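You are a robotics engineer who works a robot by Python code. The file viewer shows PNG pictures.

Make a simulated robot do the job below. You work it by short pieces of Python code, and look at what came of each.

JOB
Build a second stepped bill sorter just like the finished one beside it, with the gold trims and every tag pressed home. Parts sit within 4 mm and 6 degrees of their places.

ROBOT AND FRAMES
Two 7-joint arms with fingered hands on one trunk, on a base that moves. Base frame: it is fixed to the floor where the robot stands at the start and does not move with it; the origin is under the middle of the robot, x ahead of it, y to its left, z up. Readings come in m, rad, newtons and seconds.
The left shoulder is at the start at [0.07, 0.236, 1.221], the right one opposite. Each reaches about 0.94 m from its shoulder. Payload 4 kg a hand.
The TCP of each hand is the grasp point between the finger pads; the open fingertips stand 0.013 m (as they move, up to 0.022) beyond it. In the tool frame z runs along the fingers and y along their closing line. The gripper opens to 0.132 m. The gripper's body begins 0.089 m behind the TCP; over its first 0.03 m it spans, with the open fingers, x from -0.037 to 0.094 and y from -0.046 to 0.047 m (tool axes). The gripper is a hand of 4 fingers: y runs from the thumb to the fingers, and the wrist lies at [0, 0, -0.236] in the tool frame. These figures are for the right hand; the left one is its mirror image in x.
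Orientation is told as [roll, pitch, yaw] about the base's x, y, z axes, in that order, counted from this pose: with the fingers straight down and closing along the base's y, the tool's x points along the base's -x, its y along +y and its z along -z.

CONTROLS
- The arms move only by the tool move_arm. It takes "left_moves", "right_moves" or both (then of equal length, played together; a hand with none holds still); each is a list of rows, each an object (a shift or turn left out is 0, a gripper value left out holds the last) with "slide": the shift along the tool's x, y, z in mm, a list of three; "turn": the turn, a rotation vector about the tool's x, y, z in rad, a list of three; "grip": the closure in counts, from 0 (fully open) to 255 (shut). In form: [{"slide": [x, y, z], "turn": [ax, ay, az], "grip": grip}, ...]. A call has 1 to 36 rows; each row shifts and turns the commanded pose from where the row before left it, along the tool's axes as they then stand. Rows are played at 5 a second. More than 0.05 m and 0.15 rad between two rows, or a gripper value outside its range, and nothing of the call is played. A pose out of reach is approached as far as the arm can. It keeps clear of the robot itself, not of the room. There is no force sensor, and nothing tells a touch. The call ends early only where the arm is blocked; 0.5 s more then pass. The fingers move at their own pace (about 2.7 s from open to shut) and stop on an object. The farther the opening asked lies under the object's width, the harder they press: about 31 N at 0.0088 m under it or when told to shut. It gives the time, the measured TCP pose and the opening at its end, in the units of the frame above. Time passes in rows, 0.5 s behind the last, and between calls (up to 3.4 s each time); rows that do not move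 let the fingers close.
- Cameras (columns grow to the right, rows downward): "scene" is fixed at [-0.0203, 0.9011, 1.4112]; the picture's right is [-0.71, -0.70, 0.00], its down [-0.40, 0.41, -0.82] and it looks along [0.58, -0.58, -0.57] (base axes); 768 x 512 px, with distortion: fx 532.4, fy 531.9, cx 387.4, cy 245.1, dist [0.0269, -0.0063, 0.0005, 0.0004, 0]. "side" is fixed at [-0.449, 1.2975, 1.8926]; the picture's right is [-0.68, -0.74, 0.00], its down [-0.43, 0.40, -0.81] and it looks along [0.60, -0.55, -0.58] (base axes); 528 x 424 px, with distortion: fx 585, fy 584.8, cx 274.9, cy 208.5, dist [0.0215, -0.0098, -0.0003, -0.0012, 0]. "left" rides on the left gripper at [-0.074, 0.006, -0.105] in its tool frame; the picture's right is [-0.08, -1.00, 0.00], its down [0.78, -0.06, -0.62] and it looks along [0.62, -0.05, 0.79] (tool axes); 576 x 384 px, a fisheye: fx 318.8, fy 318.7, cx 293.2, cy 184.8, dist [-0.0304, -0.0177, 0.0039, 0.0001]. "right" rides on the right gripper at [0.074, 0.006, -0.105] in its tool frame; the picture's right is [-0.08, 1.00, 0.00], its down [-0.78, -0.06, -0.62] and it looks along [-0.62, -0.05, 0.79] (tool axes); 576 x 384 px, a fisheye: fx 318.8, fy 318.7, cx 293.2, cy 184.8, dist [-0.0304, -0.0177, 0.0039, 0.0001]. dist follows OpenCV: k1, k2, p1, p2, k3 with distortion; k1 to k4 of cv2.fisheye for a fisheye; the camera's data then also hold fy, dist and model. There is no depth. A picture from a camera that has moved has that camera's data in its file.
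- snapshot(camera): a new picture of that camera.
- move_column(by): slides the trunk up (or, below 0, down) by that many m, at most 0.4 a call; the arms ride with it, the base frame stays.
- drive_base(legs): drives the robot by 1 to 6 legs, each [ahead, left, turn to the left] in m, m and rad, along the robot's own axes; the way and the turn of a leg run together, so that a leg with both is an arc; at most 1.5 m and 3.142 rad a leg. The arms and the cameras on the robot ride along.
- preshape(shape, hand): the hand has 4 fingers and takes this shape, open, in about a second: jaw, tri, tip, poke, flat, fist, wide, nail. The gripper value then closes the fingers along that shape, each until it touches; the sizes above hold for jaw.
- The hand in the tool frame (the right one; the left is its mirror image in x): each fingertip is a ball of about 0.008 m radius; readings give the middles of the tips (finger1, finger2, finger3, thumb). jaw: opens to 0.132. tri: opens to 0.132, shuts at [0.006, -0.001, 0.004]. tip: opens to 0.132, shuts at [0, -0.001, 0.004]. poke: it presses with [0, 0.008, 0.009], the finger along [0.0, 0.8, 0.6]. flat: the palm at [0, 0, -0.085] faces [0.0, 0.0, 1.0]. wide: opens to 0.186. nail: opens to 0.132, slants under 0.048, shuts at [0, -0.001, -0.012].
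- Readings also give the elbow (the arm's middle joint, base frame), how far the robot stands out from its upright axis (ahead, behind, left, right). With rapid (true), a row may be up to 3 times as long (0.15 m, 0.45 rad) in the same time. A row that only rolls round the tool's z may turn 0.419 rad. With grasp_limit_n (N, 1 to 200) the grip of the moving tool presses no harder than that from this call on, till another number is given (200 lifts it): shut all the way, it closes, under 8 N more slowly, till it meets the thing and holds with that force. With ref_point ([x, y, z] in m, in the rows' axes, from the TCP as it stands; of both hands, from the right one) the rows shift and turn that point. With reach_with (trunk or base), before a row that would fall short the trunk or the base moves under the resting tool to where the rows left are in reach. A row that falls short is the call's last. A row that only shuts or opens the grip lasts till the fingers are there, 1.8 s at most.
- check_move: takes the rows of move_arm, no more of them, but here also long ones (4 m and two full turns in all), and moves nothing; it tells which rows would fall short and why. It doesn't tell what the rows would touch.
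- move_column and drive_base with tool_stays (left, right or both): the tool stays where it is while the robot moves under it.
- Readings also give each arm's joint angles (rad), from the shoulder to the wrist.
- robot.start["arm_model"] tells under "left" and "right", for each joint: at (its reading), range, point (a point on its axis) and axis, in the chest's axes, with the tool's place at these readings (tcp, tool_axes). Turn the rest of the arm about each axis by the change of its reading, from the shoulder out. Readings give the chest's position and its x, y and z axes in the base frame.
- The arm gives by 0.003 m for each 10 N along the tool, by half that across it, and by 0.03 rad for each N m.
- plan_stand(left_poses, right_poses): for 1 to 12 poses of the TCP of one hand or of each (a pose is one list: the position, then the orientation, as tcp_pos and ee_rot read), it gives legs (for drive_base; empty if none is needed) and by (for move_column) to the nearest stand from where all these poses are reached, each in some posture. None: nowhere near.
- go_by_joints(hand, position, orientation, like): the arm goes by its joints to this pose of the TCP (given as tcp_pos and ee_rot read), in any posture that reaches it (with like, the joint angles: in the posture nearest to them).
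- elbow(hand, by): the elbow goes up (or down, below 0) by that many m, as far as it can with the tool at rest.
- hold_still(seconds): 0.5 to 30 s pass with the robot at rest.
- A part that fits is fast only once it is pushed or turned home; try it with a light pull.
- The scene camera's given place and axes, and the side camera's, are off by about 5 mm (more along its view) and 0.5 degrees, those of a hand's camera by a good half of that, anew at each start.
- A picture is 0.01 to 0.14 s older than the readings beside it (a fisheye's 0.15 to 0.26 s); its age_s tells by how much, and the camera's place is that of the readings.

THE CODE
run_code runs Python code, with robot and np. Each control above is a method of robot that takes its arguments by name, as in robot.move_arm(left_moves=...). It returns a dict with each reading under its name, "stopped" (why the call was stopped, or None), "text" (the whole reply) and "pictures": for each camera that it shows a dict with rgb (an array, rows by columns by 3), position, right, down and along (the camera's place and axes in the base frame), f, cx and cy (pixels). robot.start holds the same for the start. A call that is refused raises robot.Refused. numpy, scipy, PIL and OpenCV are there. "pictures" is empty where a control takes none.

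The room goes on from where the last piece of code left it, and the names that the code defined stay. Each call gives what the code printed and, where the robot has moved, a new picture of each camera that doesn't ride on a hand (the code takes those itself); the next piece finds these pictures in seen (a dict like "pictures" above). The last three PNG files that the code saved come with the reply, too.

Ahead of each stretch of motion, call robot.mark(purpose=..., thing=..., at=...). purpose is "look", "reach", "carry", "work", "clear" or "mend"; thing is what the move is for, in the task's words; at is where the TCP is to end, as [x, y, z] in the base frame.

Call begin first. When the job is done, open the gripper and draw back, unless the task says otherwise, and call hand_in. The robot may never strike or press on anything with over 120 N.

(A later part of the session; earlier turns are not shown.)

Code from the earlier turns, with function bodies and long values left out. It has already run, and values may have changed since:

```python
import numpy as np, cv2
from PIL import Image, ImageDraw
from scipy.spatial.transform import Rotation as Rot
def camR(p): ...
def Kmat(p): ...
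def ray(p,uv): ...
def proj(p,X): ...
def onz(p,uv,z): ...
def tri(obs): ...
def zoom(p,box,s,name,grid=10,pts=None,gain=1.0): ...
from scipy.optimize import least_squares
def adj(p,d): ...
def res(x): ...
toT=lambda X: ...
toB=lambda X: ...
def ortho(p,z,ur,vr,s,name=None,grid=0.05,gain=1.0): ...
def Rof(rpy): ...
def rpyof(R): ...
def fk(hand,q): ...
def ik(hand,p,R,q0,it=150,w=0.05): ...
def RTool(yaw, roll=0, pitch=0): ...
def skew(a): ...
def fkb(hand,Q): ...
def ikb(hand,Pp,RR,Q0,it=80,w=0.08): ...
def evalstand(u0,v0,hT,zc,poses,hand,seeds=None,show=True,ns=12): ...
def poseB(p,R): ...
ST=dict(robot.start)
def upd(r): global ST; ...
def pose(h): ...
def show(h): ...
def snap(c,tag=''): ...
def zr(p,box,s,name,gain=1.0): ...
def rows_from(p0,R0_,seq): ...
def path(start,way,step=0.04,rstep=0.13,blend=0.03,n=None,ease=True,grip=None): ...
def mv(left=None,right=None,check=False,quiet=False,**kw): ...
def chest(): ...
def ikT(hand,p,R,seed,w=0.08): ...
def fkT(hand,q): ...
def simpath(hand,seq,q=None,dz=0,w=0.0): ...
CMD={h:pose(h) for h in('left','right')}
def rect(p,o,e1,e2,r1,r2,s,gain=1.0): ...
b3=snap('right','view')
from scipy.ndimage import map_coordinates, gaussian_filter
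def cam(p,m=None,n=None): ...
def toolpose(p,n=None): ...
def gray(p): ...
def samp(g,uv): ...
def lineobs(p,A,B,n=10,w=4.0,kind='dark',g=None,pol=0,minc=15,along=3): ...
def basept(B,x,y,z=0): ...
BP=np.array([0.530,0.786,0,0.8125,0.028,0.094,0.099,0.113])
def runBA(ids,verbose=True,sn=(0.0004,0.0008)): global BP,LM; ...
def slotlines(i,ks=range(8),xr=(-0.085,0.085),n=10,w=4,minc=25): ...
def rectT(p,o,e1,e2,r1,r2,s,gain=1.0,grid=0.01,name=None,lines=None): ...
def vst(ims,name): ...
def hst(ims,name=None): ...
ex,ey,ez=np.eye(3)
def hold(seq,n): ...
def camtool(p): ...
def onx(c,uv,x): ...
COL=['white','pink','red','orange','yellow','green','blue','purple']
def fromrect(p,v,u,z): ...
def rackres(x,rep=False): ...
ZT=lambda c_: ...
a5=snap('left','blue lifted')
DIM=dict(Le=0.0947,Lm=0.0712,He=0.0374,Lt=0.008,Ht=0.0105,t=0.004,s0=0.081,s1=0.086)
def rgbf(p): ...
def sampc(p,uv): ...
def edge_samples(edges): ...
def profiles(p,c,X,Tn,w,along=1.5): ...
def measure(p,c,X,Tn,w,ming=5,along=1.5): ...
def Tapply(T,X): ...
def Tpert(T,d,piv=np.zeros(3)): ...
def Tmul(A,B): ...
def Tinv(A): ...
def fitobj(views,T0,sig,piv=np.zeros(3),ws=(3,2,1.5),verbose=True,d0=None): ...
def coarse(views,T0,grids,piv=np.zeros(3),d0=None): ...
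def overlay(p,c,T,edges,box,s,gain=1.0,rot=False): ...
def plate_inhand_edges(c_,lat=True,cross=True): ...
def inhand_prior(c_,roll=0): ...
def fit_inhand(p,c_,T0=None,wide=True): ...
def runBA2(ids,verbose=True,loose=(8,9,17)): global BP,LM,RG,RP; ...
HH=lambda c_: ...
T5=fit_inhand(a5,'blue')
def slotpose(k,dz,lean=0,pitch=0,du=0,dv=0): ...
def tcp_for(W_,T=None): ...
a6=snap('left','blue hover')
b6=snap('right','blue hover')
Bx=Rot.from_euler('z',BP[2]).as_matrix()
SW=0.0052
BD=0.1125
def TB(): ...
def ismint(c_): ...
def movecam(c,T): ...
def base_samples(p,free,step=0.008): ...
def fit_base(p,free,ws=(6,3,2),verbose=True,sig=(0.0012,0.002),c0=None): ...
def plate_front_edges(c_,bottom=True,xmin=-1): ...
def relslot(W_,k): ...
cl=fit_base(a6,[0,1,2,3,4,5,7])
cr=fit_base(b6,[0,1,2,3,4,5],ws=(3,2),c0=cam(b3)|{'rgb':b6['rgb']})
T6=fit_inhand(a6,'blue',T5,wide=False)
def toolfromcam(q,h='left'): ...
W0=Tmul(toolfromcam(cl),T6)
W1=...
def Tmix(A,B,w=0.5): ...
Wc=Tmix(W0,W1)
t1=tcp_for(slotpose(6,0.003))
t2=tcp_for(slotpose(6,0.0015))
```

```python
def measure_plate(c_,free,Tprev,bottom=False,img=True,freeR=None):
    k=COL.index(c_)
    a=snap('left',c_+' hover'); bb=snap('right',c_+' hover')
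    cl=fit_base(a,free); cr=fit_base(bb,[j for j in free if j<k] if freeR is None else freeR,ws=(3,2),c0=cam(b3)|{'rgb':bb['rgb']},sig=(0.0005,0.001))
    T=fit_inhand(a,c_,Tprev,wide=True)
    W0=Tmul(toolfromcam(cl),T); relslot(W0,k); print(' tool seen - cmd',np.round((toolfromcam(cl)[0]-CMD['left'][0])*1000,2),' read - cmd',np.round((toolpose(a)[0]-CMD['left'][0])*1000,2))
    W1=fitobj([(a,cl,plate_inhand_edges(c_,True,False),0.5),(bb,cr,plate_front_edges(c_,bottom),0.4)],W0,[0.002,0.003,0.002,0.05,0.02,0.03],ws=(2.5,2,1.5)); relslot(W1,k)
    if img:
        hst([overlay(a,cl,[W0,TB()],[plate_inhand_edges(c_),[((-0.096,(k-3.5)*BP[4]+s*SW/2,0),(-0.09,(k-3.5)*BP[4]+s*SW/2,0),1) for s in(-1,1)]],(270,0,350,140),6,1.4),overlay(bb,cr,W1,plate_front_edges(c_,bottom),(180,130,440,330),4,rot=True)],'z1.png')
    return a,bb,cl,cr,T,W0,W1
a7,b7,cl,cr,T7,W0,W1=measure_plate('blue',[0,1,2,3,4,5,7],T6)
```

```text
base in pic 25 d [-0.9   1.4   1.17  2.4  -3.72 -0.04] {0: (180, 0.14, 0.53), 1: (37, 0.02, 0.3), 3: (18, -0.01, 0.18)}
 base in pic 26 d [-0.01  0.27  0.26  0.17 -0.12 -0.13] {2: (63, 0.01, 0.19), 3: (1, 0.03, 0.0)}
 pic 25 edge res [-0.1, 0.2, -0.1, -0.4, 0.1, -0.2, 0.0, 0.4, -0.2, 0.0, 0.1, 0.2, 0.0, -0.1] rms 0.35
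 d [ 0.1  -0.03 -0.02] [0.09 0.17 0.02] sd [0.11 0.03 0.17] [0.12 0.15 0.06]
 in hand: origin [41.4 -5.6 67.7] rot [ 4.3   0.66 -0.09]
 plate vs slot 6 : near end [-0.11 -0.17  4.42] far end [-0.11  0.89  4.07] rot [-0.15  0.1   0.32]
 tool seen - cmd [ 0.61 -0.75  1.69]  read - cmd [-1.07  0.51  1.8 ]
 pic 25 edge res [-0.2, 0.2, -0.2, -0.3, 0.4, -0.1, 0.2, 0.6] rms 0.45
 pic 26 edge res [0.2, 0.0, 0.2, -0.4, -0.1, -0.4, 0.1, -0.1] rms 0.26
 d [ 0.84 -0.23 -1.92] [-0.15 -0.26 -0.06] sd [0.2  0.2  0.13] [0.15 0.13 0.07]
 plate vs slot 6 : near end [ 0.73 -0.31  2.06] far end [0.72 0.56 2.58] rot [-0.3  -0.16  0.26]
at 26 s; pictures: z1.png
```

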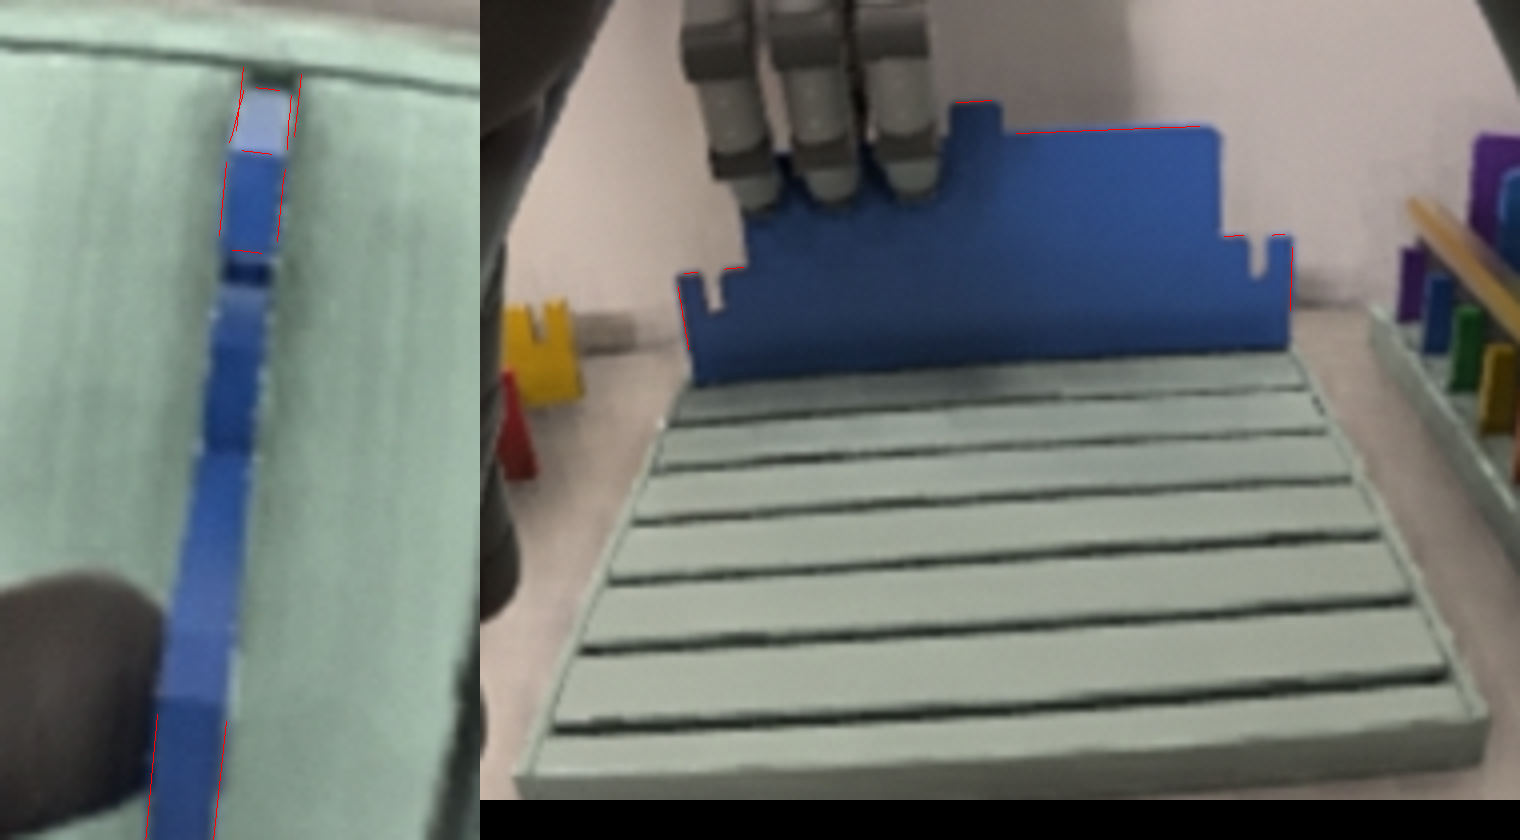

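```python
def slotends(k,zn,zf,lean=0,du=0,dv=0,dyaw=0):
    W_=slotpose(k,(zn+zf)/2000,lean=lean,pitch=-np.degrees((zf-zn)/189.4),du=du,dv=dv)
    return Tpert(W_,np.array([0,0,0,0,0,np.radians(dyaw)]),np.array([-0.09,0,0]))
Wc=Tmix(W0,W1,0.6); Wc=(np.r_[Wc[0][:2],W1[0][2]],Wc[1]); TH_=Tmul(Tinv(CMD['left']),Wc)
seq=[[*tcp_for(slotends(6,zn,zf,dyaw=-0.1)),None] for zn,zf in[(1.2,4.5),(-1.2,3.5),(-3.8,1.0),(-6.3,-2.5),(-8.5,-7),(-9.7,-9.7)]]
mv(left=seq); print(ST['left_fingertips'])
```

```text
left T [0.4893 0.8562 0.8753] rpyT [  4.01   0.92 179.56] gap 0.0024 q [1.651, 0.389, -2.051, 1.141, -1.196, 0.319, -0.356] elb [0.26 0.71 1.29]
   err mm [-1.9  0.4  3. ] deg [-0.17 -0.34  0.21] rows 6 t 27.1
[[-0.0229, 0.0065, 0.0051], [0.0004, 0.007, 0.0037], [0.0233, 0.007, 0.0042], [0.0002, -0.0086, 0.003]]
at 27 s; pictures: scene, side
```

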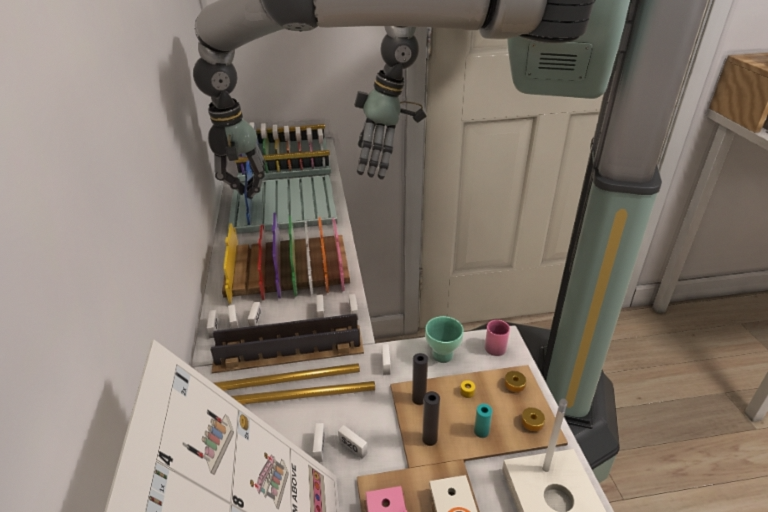

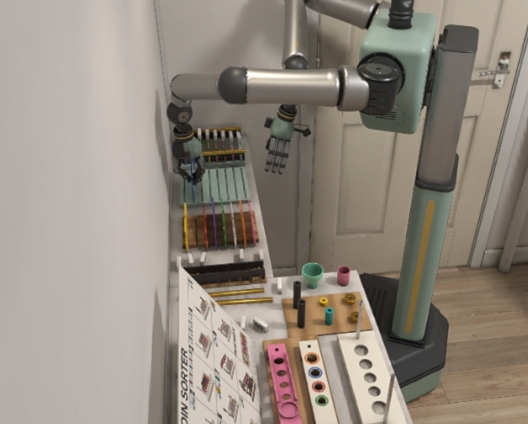

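```python
a8,b8,cl,cr,T8,W0,W1=measure_plate('blue',[0,1,2,3,4,5,7],T7)
```

```text
base in pic 27 d [-0.65  1.57  2.73 -0.43 -6.49  0.66] {0: (176, 0.1, 0.52), 1: (37, 0.01, 0.41), 3: (16, 0.02, 0.08)}
 base in pic 28 d [ 0.83  0.21  0.15 -0.21  0.37 -0.31] {2: (59, -0.01, 0.19), 3: (3, -0.15, 0.04)}
 pic 27 edge res [0.2, -0.1, -0.0, -0.5, -0.7, 0.3, -0.0, 0.5, 1.3, -0.2, -0.0, -0.1, 0.3, -0.1] rms 0.45
 d [-0.41 -0.12  0.62] [ 0.1  -1.79  0.04] sd [0.12 0.03 0.2 ] [0.13 0.17 0.07]
 in hand: origin [43.  -5.5 65.7] rot [ 4.39 -1.14 -0.12]
 plate vs slot 6 : near end [-0.48 -0.05 -7.65] far end [-0.61 -0.66 -0.84] rot [ 0.05 -2.06 -0.18]
 tool seen - cmd [-1.51 -0.81  2.93]  read - cmd [-4.59  0.53  3.94]
 pic 27 edge res [-0.1, 0.1, -0.3, -0.2, -0.2, 0.5, 0.0, 0.6] rms 0.42
 pic 28 edge res [0.2, 0.2, -0.1, -0.2, -0.1, -0.3, 0.2, -0.4] rms 0.27
 d [ 1.72 -0.19 -1.51] [-0.12 -0.79 -0.  ] sd [0.18 0.19 0.15] [0.14 0.14 0.07]
 plate vs slot 6 : near end [  1.35  -0.24 -10.4 ] far end [ 1.12 -0.86 -0.99] rot [-0.07 -2.85 -0.19]
at 27 s; pictures: z1.png
```

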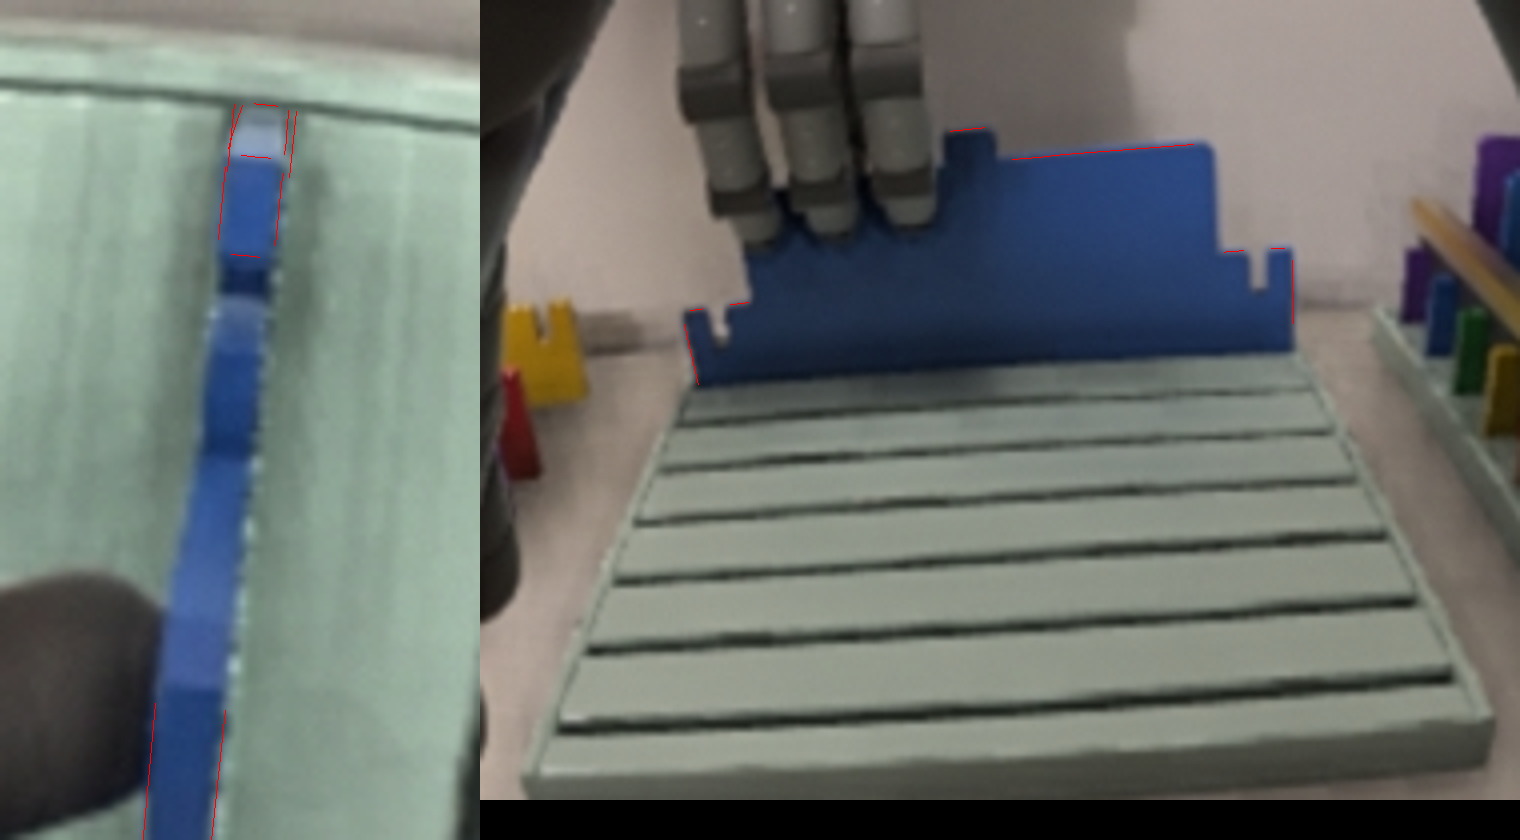

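```python
robot.mark(purpose='mend',thing='blue divider',at=list(toB(CMD['left'][0])))
p0,Rr=CMD['left']
Wc=Tmix(W0,W1,0.7); Tseen=toolfromcam(cl); Tin=Tmul(Tinv(Tseen),Wc)
seq=[[p0+[-0.0010,0,0.0028],Rr,None],[p0+[-0.0028,0,0.0028],Rr,None]]
# then turn so that the far end goes down, with the plate as it now sits in the fingers
bias=np.array([0.0006,-0.0008,0.001])
for zn,zf in[(-9,-3),(-9.5,-6.5),(-10,-10)]:
    t=tcp_for(slotends(6,zn,zf,du=-0.0008),Tin); seq.append([t[0]-bias,t[1],None])
for s_ in seq: print(np.round((s_[0]-p0)*1000,1),np.round(np.degrees(rpyof(s_[1])),2))
mv(left=seq)
```

```text
[-1.   0.   2.8] [  3.84   0.57 179.35]
[-2.8  0.   2.8] [  3.84   0.57 179.35]
[-2.7  0.3  1.8] [  4.31   0.13 179.47]
[-1.6  0.3  0.5] [  4.31  -0.78 179.47]
[-0.5  0.3 -0.8] [  4.31  -1.69 179.48]
left T [0.4887 0.8572 0.8747] rpyT [  4.18  -1.15 179.67] gap 0.0023 q [1.651, 0.344, -2.07, 1.087, -1.227, 0.34, -0.368] elb [0.28 0.71 1.28]
   err mm [-2.   1.2  3.2] deg [ 0.12 -0.54  0.19] rows 5 t 28.5
at 29 s; pictures: scene, side
```

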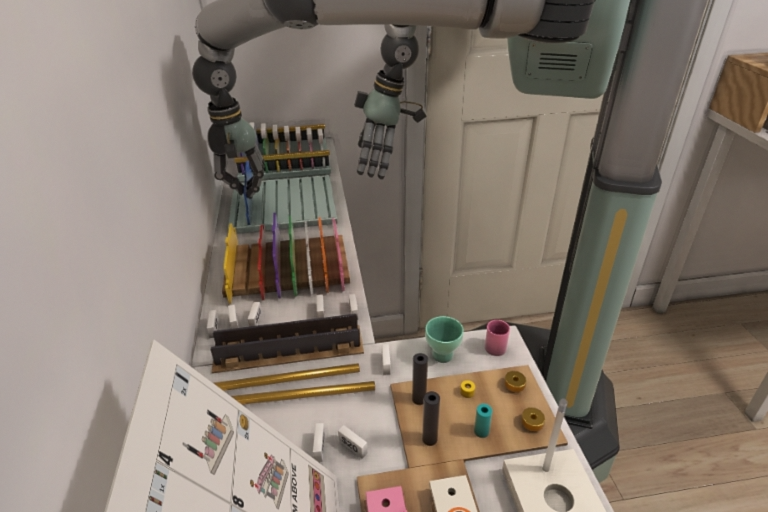

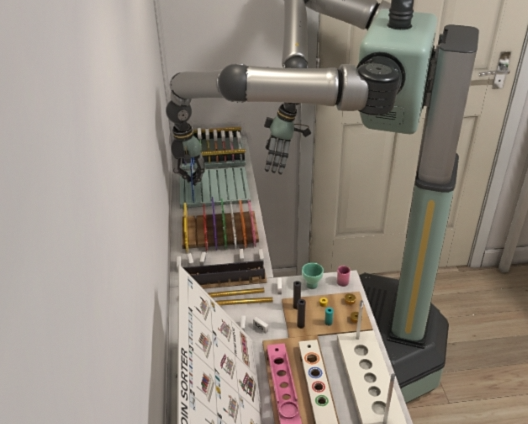

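```python
a9,b9,cl,cr,T9,W0,W1=measure_plate('blue',[0,1,2,3,4,5,7],T8)
```

```text
base in pic 29 d [-0.04  0.13  0.95 -0.77 -5.37  0.84] {0: (175, 0.17, 0.49), 1: (38, 0.03, 0.28), 3: (17, -0.04, 0.21)}
 base in pic 30 d [ 0.17  0.28  0.13 -0.16  0.09 -0.35] {2: (60, 0.0, 0.17), 3: (1, -0.14, 0.0)}
 pic 29 edge res [0.3, -0.0, -0.0, -0.3, -0.3, -0.0, 0.1, 0.5, 1.5, -0.1, 0.0, -0.1, 0.6, -0.2] rms 0.5
 d [ 0.16 -0.15  0.11] [-0.   -1.99 -0.11] sd [0.12 0.03 0.23] [0.13 0.18 0.07]
 in hand: origin [45.3 -5.1 64.1] rot [ 4.39 -3.12 -0.31]
 plate vs slot 6 : near end [-0.57 -0.22 -7.52] far end [-0.68 -0.68 -1.08] rot [-0.11 -1.95 -0.14]
 tool seen - cmd [-0.99 -0.87  3.66]  read - cmd [-1.8  -0.17  4.23]
 pic 29 edge res [-0.1, 0.1, -0.3, -0.3, 0.0, 0.2, 0.2, 0.4] rms 0.49
 pic 30 edge res [0.1, 0.1, 0.1, -0.1, -0.2, -0.4, 0.2, -0.4] rms 0.25
 d [ 1.49 -0.05 -1.53] [-0.07 -0.91  0.06] sd [0.17 0.2  0.15] [0.14 0.14 0.08]
 plate vs slot 6 : near end [  1.03  -0.38 -10.5 ] far end [ 0.8  -0.63 -1.06] rot [-0.19 -2.86 -0.08]
at 29 s; pictures: z1.png
```

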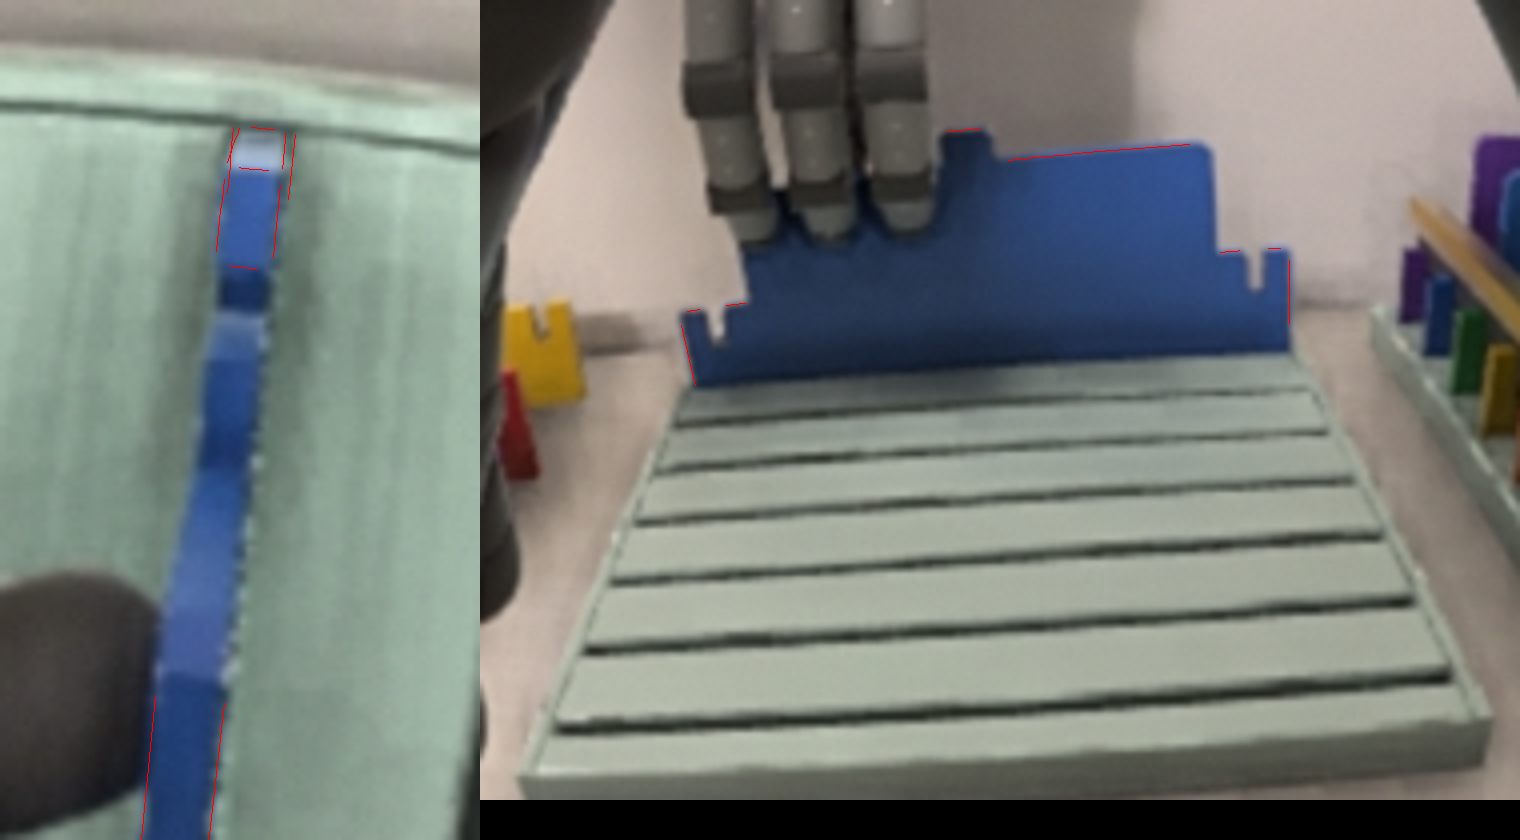

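```python
hst([zoom(a7,(295,0,335,50),12,'t.png',gain=1.5),zoom(a8,(295,0,335,50),12,'t.png',gain=1.5),zoom(a9,(295,0,335,50),12,'t.png',gain=1.5)],'z1.png')
o=basept(BP,0,2.5*BP[4]-0.002)
cr9=cr
def rectC(p,c,o,e1,e2,r1,r2,s,gain=1.0,grid=0.005,lines=None):
    a_=np.arange(r1[0],r1[1],1/s); b_=np.arange(r2[1],r2[0],-1/s); A,B=np.meshgrid(a_,b_)
    X=np.array(o)+A.reshape(-1,1)*np.array(e1)+B.reshape(-1,1)*np.array(e2)
    uv=proj(c,X).astype(np.float32)
    im=cv2.remap(p['rgb'],uv[:,0].reshape(A.shape),uv[:,1].reshape(A.shape),cv2.INTER_CUBIC)
    I=Image.fromarray(np.clip(im*gain,0,255).astype(np.uint8)); d=ImageDraw.Draw(I)
    if grid:
        for u in np.arange(np.ceil(r1[0]/grid)*grid,r1[1],grid):
            x=(u-r1[0])*s; d.line([x,0,x,6],fill=(255,0,0)); d.text((x-8,7),f'{u*1000:.0f}',fill=(255,0,0))
            for v in np.arange(np.ceil(r2[0]/grid)*grid,r2[1],grid):
                y=(r2[1]-v)*s; d.point([(x,y),(x+1,y),(x,y+1),(x-1,y),(x,y-1)],fill=(255,0,0))
        for v in np.arange(np.ceil(r2[0]/grid)*grid,r2[1],grid):
            y=(r2[1]-v)*s; d.line([0,y,6,y],fill=(255,0,0)); d.text((8,y-5),f'{v*1000:.0f}',fill=(255,0,0))
    if lines:
        for L in lines: d.line([((u-r1[0])*s,(r2[1]-v)*s) for u,v in L],fill=(255,0,0))
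    return I
c3=cam(b3)
vst([hst([rectC(p,c,o,Bx[:,0],ez,r,(-0.015,0.04),11000,1.5) for r in((-0.112,-0.062),(0.062,0.112))]) for p,c in((b3,c3),(b9,cr9))],'z2.png')
```

```text
at 29 s; pictures: t.png, z1.png, z2.png
```

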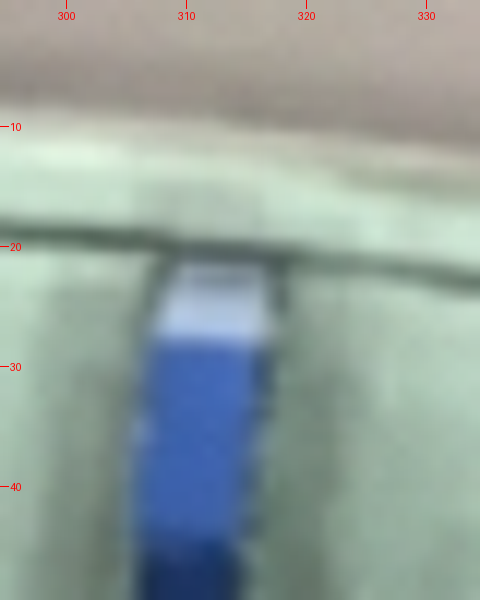

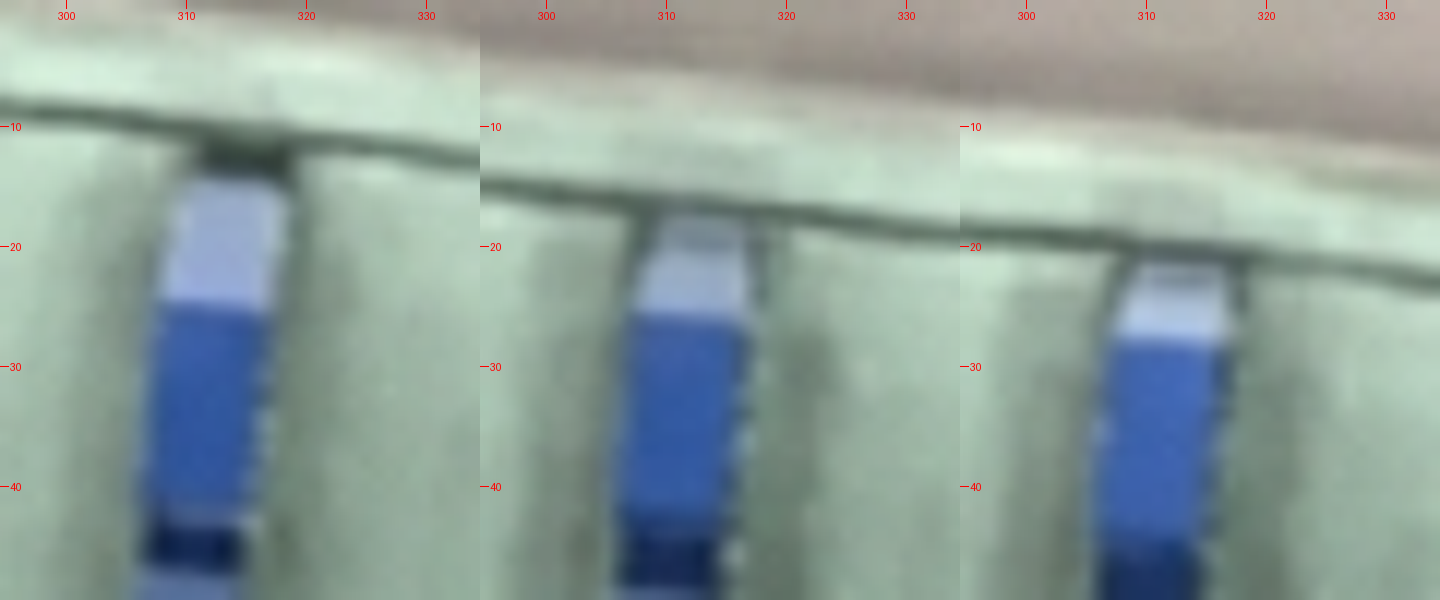

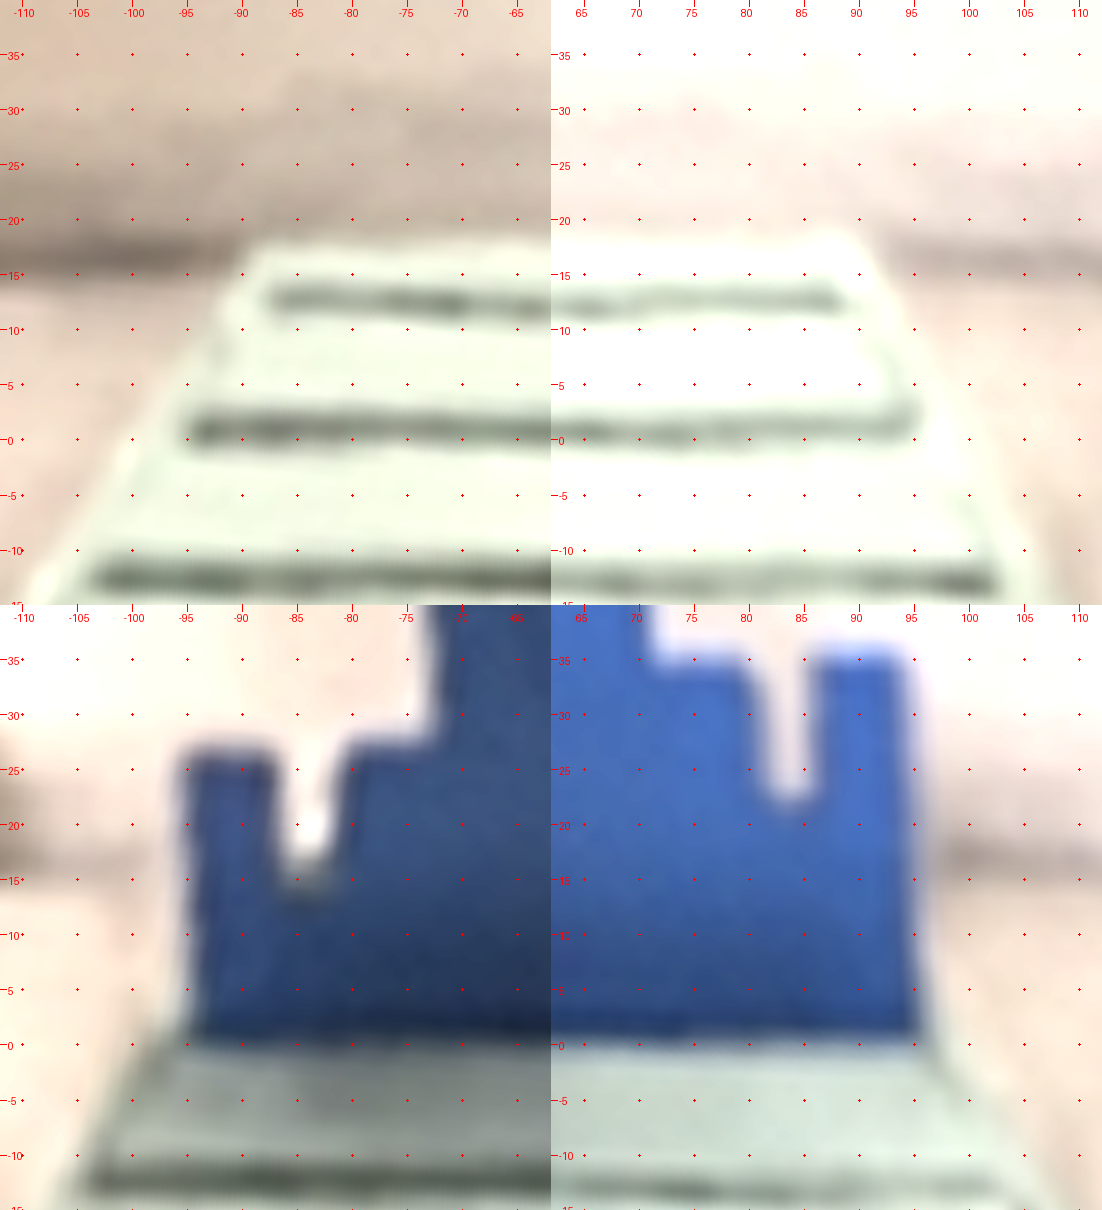

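```python
def plate_inhand_edges(c_,lat=True,cross=True,bot=True):
    D_=DIM; H=HH(c_); h=D_['t']/2; E=[]
    if lat:
        for y in(-h,h):
            E+=[((-D_['Le'],y,0.012),(-D_['Le'],y,D_['He']-0.003),3),((-D_['Le']+.001,y,D_['He']),(-D_['s1']-.001,y,D_['He']),4),((-D_['Lm']+.003,y,H),(-0.012,y,H),14),((0.03,y,H),(D_['Lm']-.003,y,H),8)]
    if cross:
        k=0.001
        if USEBOT: E+=[((-D_['Le'],-k,0),(-D_['Le'],k,0),2)]
        E+=[((-D_['Le'],-k,D_['He']),(-D_['Le'],k,D_['He']),2),((-D_['s1'],-k,D_['He']),(-D_['s1'],k,D_['He']),2),((D_['Lm'],-k,H),(D_['Lm'],k,H),2),((-D_['Lt'],-k,H),(-D_['Lt'],k,H),2),((-D_['Lt'],-k,H+D_['Ht']),(-D_['Lt'],k,H+D_['Ht']),2)]
    return E
USEBOT=False
Wc=W1; Tin=Tmul(Tinv(toolfromcam(cl)),Wc)
bias=np.array([0.0004,-0.0009,0.0])
p0=CMD['left'][0]; seq=[]
for zn,zf,du in[(-8,0.5,0.0006),(-5.5,1.2,0.0002),(-4.5,1.2,-0.0004)]:
    t=tcp_for(slotends(6,zn,zf,du=du),Tin); seq.append([t[0]-bias,t[1],None])
for s_ in seq: print(np.round((s_[0]-p0)*1000,1),np.round(np.degrees(rpyof(s_[1])),2))
mv(left=seq)
```

```text
[-1.4  0.2  5.9] [  4.32  -1.47 179.53]
[-1.1  0.2  7.9] [  4.32  -2.02 179.53]
[-1.4  0.2  8.7] [  4.32  -2.32 179.53]
left T [0.4894 0.8557 0.8805] rpyT [  4.24  -2.06 179.61] gap 0.0022 q [1.662, 0.34, -2.072, 1.096, -1.243, 0.339, -0.363] elb [0.29 0.71 1.28]
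   err mm [ 0.1 -0.6  0.3] deg [ 0.08 -0.26  0.08] rows 3 t 30.0
at 30 s; pictures: scene, side
```

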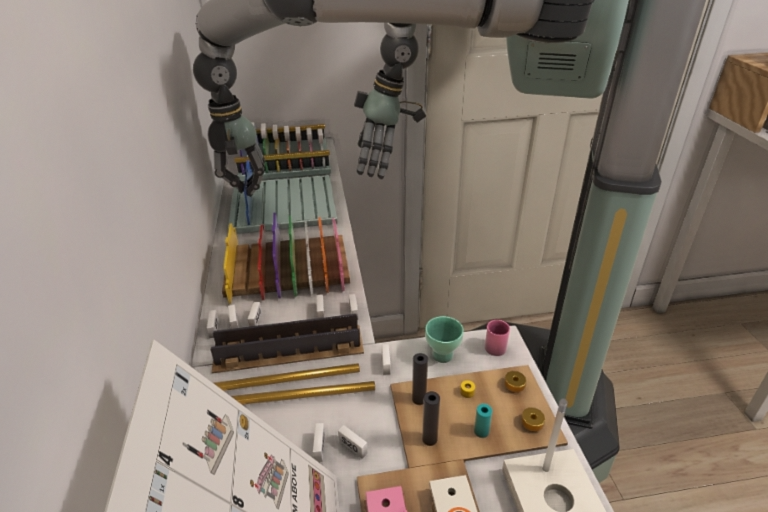

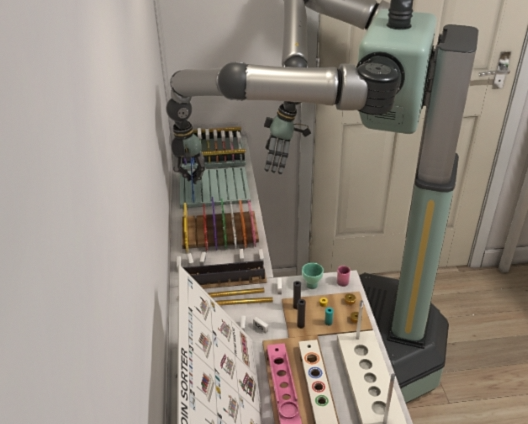

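```python
def endsview(bb,cr,k):
    o=basept(BP,0,(k-3.5)*BP[4]-0.002)
    return hst([rectC(bb,cr,o,Bx[:,0],ez,r,(-0.015,0.04),9000,1.5) for r in((-0.112,-0.072),(0.072,0.112))])
a10,b10,cl,cr,T10,W0,W1=measure_plate('blue',[0,1,2,3,4,5,7],T9)
hst([zoom(a10,(290,0,335,45),11,'z2.png',gain=1.5),endsview(b10,cr,6)],'z2.png')
```

```text
base in pic 31 d [-0.46  0.94  2.53  3.2  -4.89 -0.84] {0: (175, 0.14, 0.52), 1: (34, -0.02, 0.34), 3: (17, 0.01, 0.15)}
 base in pic 32 d [-0.08  0.34  0.25  0.12 -0.2  -0.24] {2: (61, 0.01, 0.17), 3: (2, 0.05, 0.01)}
 pic 31 edge res [0.0, 0.3, 0.3, -0.4, 0.0, -0.3, -0.2, 0.2, 0.3, -0.5, 0.0, 0.3, -0.4] rms 0.49
 d [ 0.29 -0.08 -0.73] [0.86 1.2  0.26] sd [0.14 0.04 0.26] [0.16 0.18 0.09]
 in hand: origin [44.3 -6.3 65.7] rot [ 5.25 -1.94  0.02]
 plate vs slot 6 : near end [-1.2   0.1  -1.99] far end [-1.2  -0.01 -3.01] rot [ 0.81  0.31 -0.03]
 tool seen - cmd [ 2.06 -1.69 -0.81]  read - cmd [ 0.07 -0.61  0.83]
 pic 31 edge res [0.0, 0.2, -0.1, -0.2, 0.1, -0.2, 0.0, 0.4] rms 0.52
 pic 32 edge res [0.3, 0.2, -0.2, -0.2, -0.2, -0.3, 0.2, -0.5] rms 0.29
 d [ 0.5  -0.28 -1.2 ] [-0.16 -0.45 -0.07] sd [0.19 0.22 0.16] [0.16 0.14 0.08]
 plate vs slot 6 : near end [-0.71 -0.04 -3.95] far end [-0.71 -0.4  -3.47] rot [ 0.65 -0.14 -0.11]
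at 30 s; pictures: z1.png, z2.png
```

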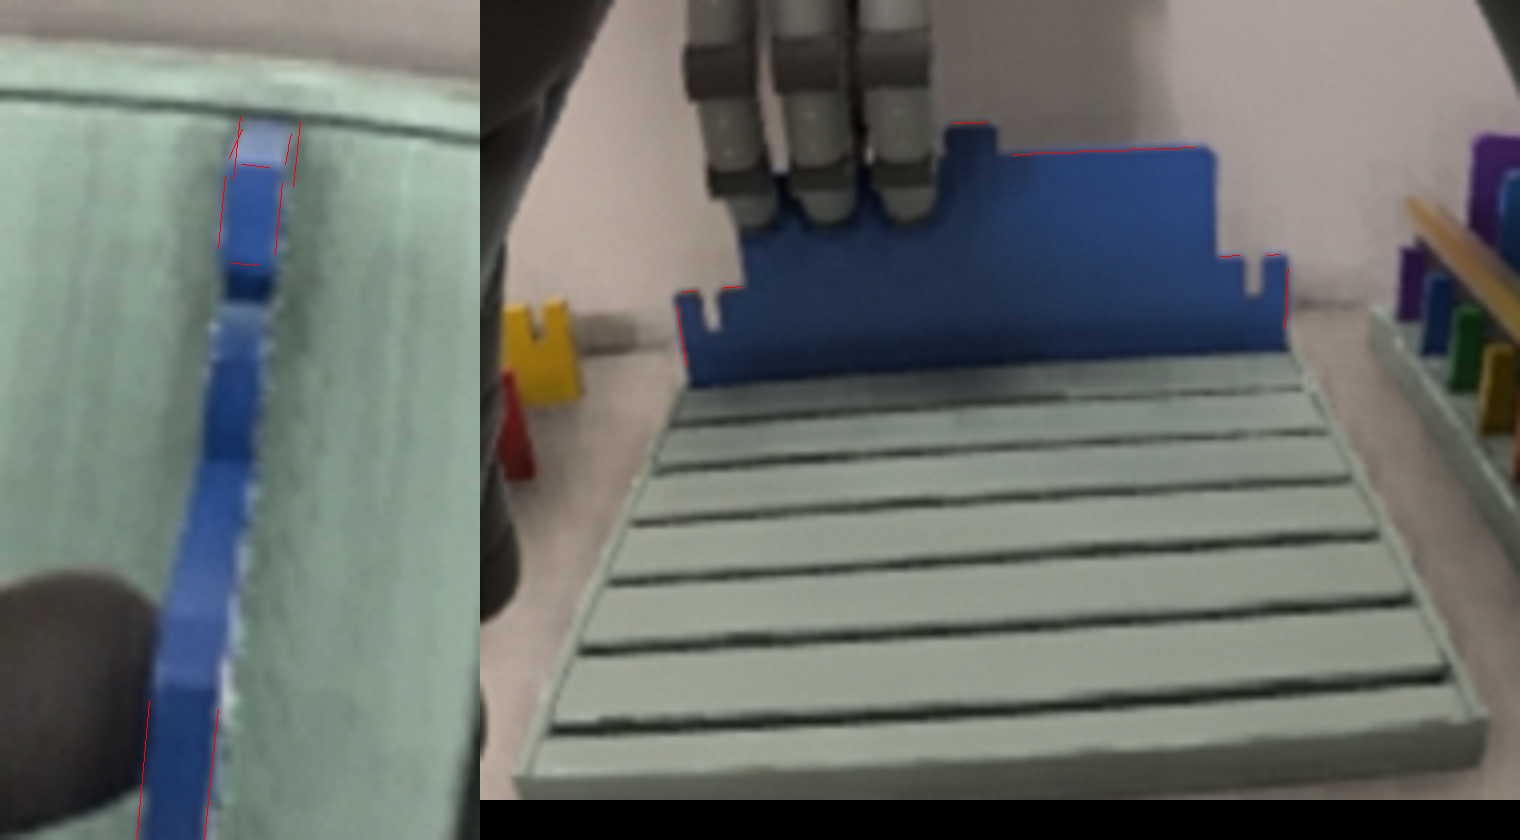

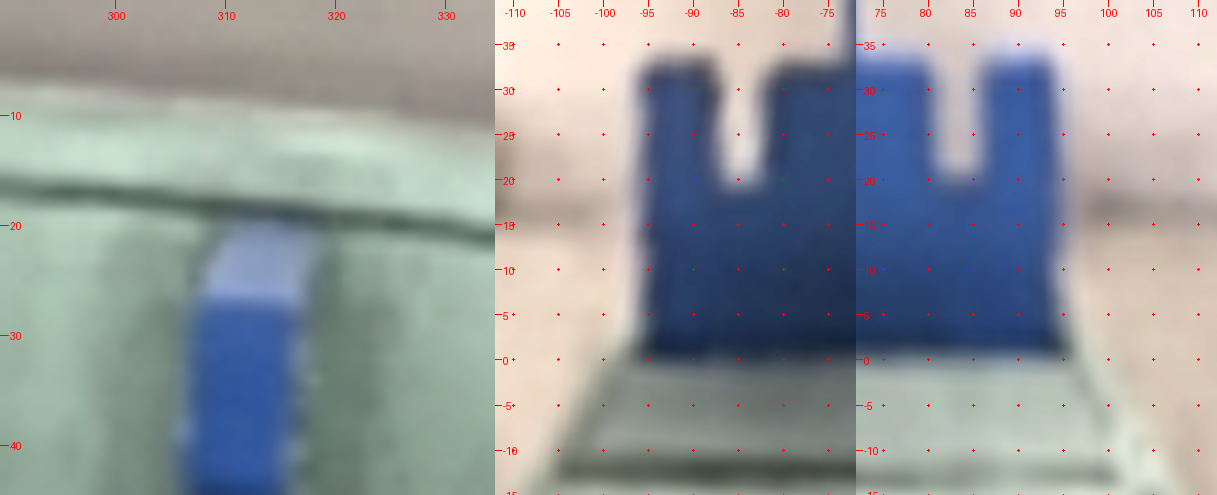

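```python
robot.mark(purpose='work',thing='blue divider',at=list(toB(CMD['left'][0]+[0,0,-0.009])))
p0,Rr=CMD['left']
mv(left=[[p0+[0.0005,0,-0.003],Rr,None],[p0+[0.0008,0,-0.0065],Rr,None],[p0+[0.0008,0,-0.0095],Rr,None]])
```

```text
left T [0.4891 0.8564 0.8742] rpyT [  4.24  -2.06 179.61] gap 0.0022 q [1.648, 0.332, -2.075, 1.075, -1.234, 0.339, -0.37] elb [0.29 0.71 1.28]
   err mm [-1.   0.1  3.5] deg [ 0.08 -0.26  0.08] rows 3 t 30.7
at 31 s; pictures: scene, side
```

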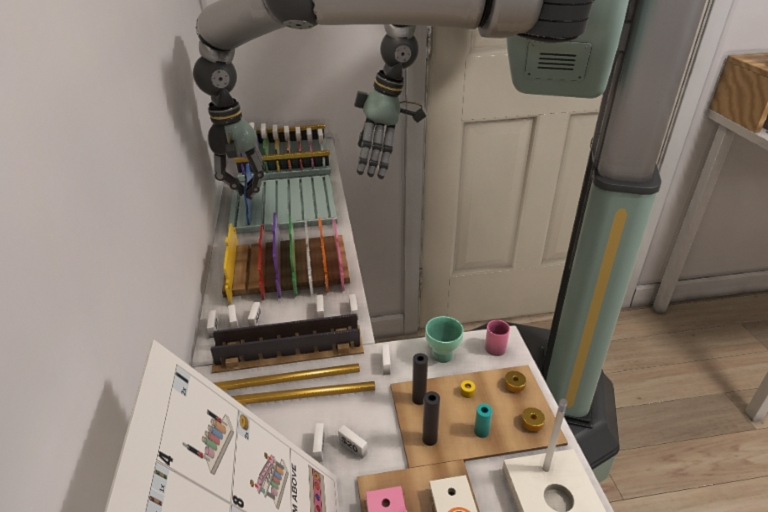

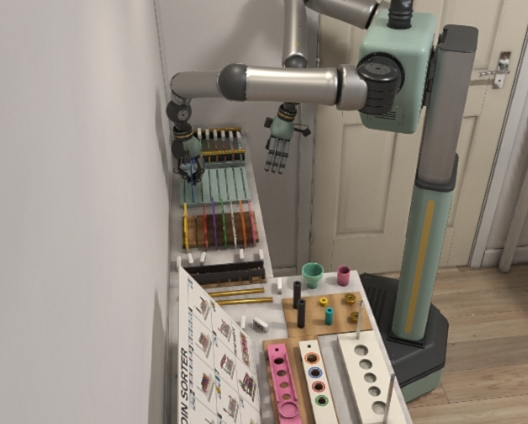

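```python
a11,b11,cl,cr,T11,W0,W1=measure_plate('blue',[0,1,2,3,4,5,7],T10)
```

```text
base in pic 33 d [-1.73  1.63  0.19  5.1  -6.16 -0.31] {0: (177, 0.12, 0.55), 1: (38, 0.05, 0.34), 3: (16, -0.03, 0.08)}
 base in pic 34 d [-0.14  0.19  0.13  0.11 -0.24 -0.23] {2: (58, 0.0, 0.18), 3: (1, 0.15, 0.0)}
 pic 33 edge res [-0.1, 0.0, 0.2, -0.1, 0.3, -0.3, -0.0, 0.3, -0.2, 0.3, 0.0, 0.1, -0.2] rms 0.48
 d [-0.09 -0.02  0.18] [ 0.08 -0.29 -0.19] sd [0.13 0.04 0.21] [0.15 0.16 0.07]
 in hand: origin [44.6 -6.2 65.3] rot [ 5.33 -2.21 -0.18]
 plate vs slot 6 : near end [-1.49  0.46 -6.51] far end [-1.49 -0.31 -6.97] rot [ 0.82  0.14 -0.23]
 tool seen - cmd [ 0.87 -1.49  4.15]  read - cmd [-0.2   0.9   3.51]
 pic 33 edge res [-0.0, 0.2, -0.1, -0.1, 0.5, -0.3, 0.1, 0.5] rms 0.51
 pic 34 edge res [0.3, 0.1, 0.0, -0.2, -0.3, -0.4, 0.3, -0.5] rms 0.31
 d [ 1.01 -0.34 -1.82] [-0.23 -0.76 -0.02] sd [0.2  0.21 0.16] [0.16 0.14 0.07]
 plate vs slot 6 : near end [-0.48  0.18 -9.58] far end [-0.49 -0.68 -7.54] rot [ 0.59 -0.62 -0.26]
at 31 s; pictures: z1.png
```

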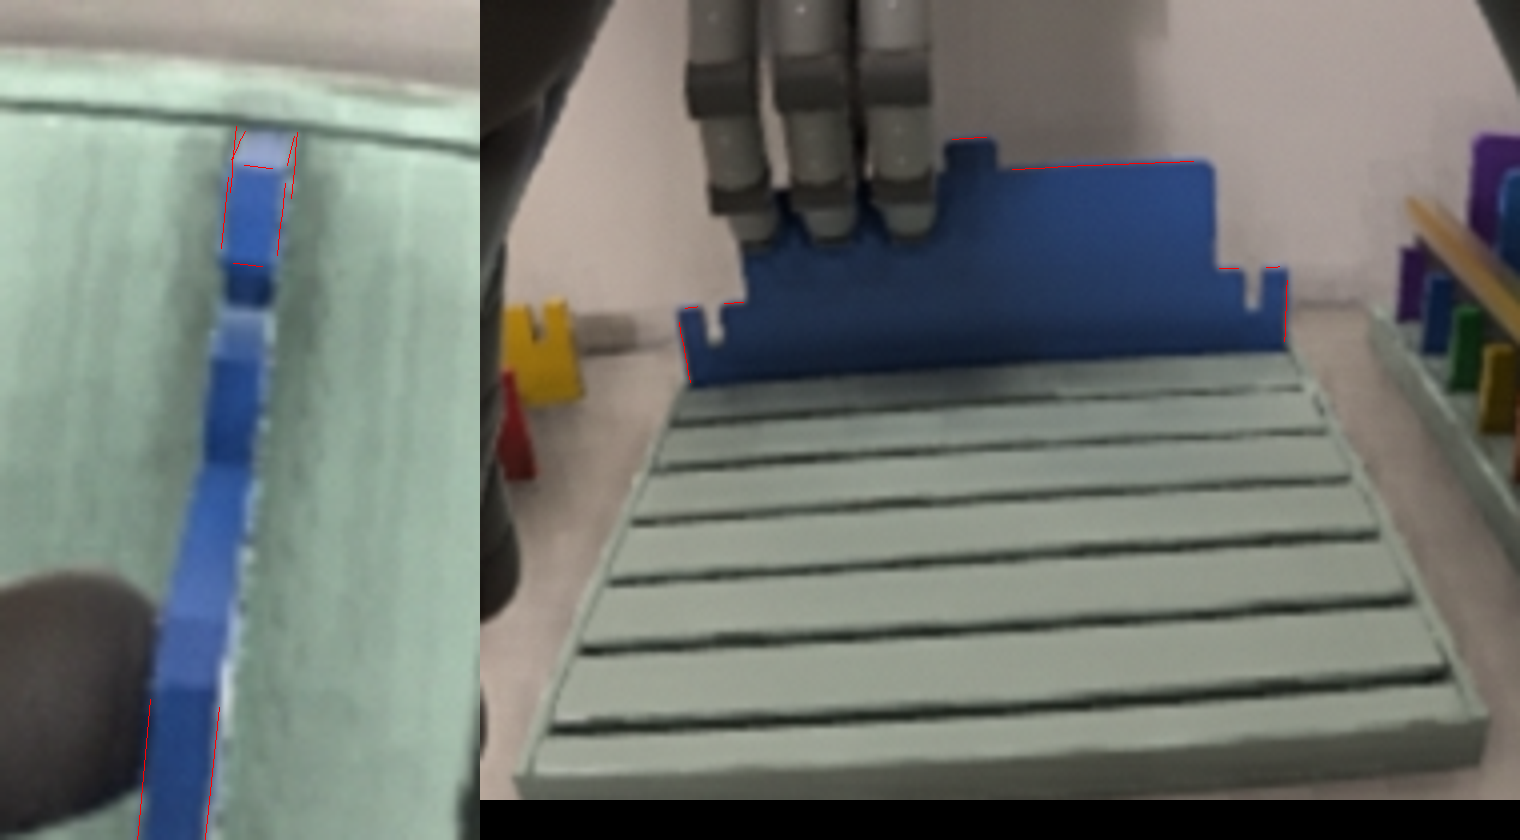

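```python
p0,Rr=CMD['left']
robot.mark(purpose='clear',thing='blue divider',at=list(toB(p0+[-0.02,-0.005,0.048])))
Rg=RTool(180-0.4)
seq=[[p0+[0,0,0.002],Rr,None],[p0+[0,0,0.002],Rr,235],[p0+[0,0,0.010],Rr,None],[p0+[0,0,0.028],Rr,None],[p0+[-0.02,-0.005,0.048],Tmix((p0,Rr),(p0,Rg))[1],None]]
mv(left=seq)
bb=snap('right','blue released'); cr=fit_base(bb,[0,1,2,3,4,5],ws=(3,2),c0=cam(b3)|{'rgb':bb['rgb']},sig=(0.0005,0.001))
Wb=fitobj([(bb,cr,plate_front_edges('blue',False)+[((-0.066,0.002,HH('blue')),(-0.012,0.002,HH('blue')),10)],0.4)],slotpose(6,-0.0095),[0.002,0.0003,0.003,0.01,0.02,0.002],ws=(3,2,1.5)); relslot(Wb,6)
zr(bb,(170,110,450,340),4,'z1.png',1.1)
```

```text
left T [0.4691 0.8518 0.9193] rpyT [  2.06  -1.09 179.56] gap 0.0116 q [1.747, 0.454, -2.049, 1.283, -1.257, 0.291, -0.307] elb [0.24 0.71 1.32]
   err mm [-0.9  0.5  0.6] deg [ 0.09 -0.07 -0.03] rows 5 t 33.6
 base in pic 35 d [ 0.18  0.21  0.18 -0.04  0.13 -0.39] {2: (55, 0.01, 0.17), 3: (2, -0.08, 0.05)}
 pic 35 edge res [0.1, 0.1, 0.3, -0.1, -0.3, -0.4, 0.1, -0.8, 0.2] rms 0.33
 d [-0.37 -0.3  -0.18] [-0.07 -0.15 -0.  ] sd [0.18 0.44 0.22] [0.54 0.14 0.11]
 plate vs slot 6 : near end [-0.37 -0.3  -9.93] far end [-0.37 -0.3  -9.43] rot [-0.07 -0.15 -0.  ]
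at 34 s; pictures: scene, side, z1.png
```

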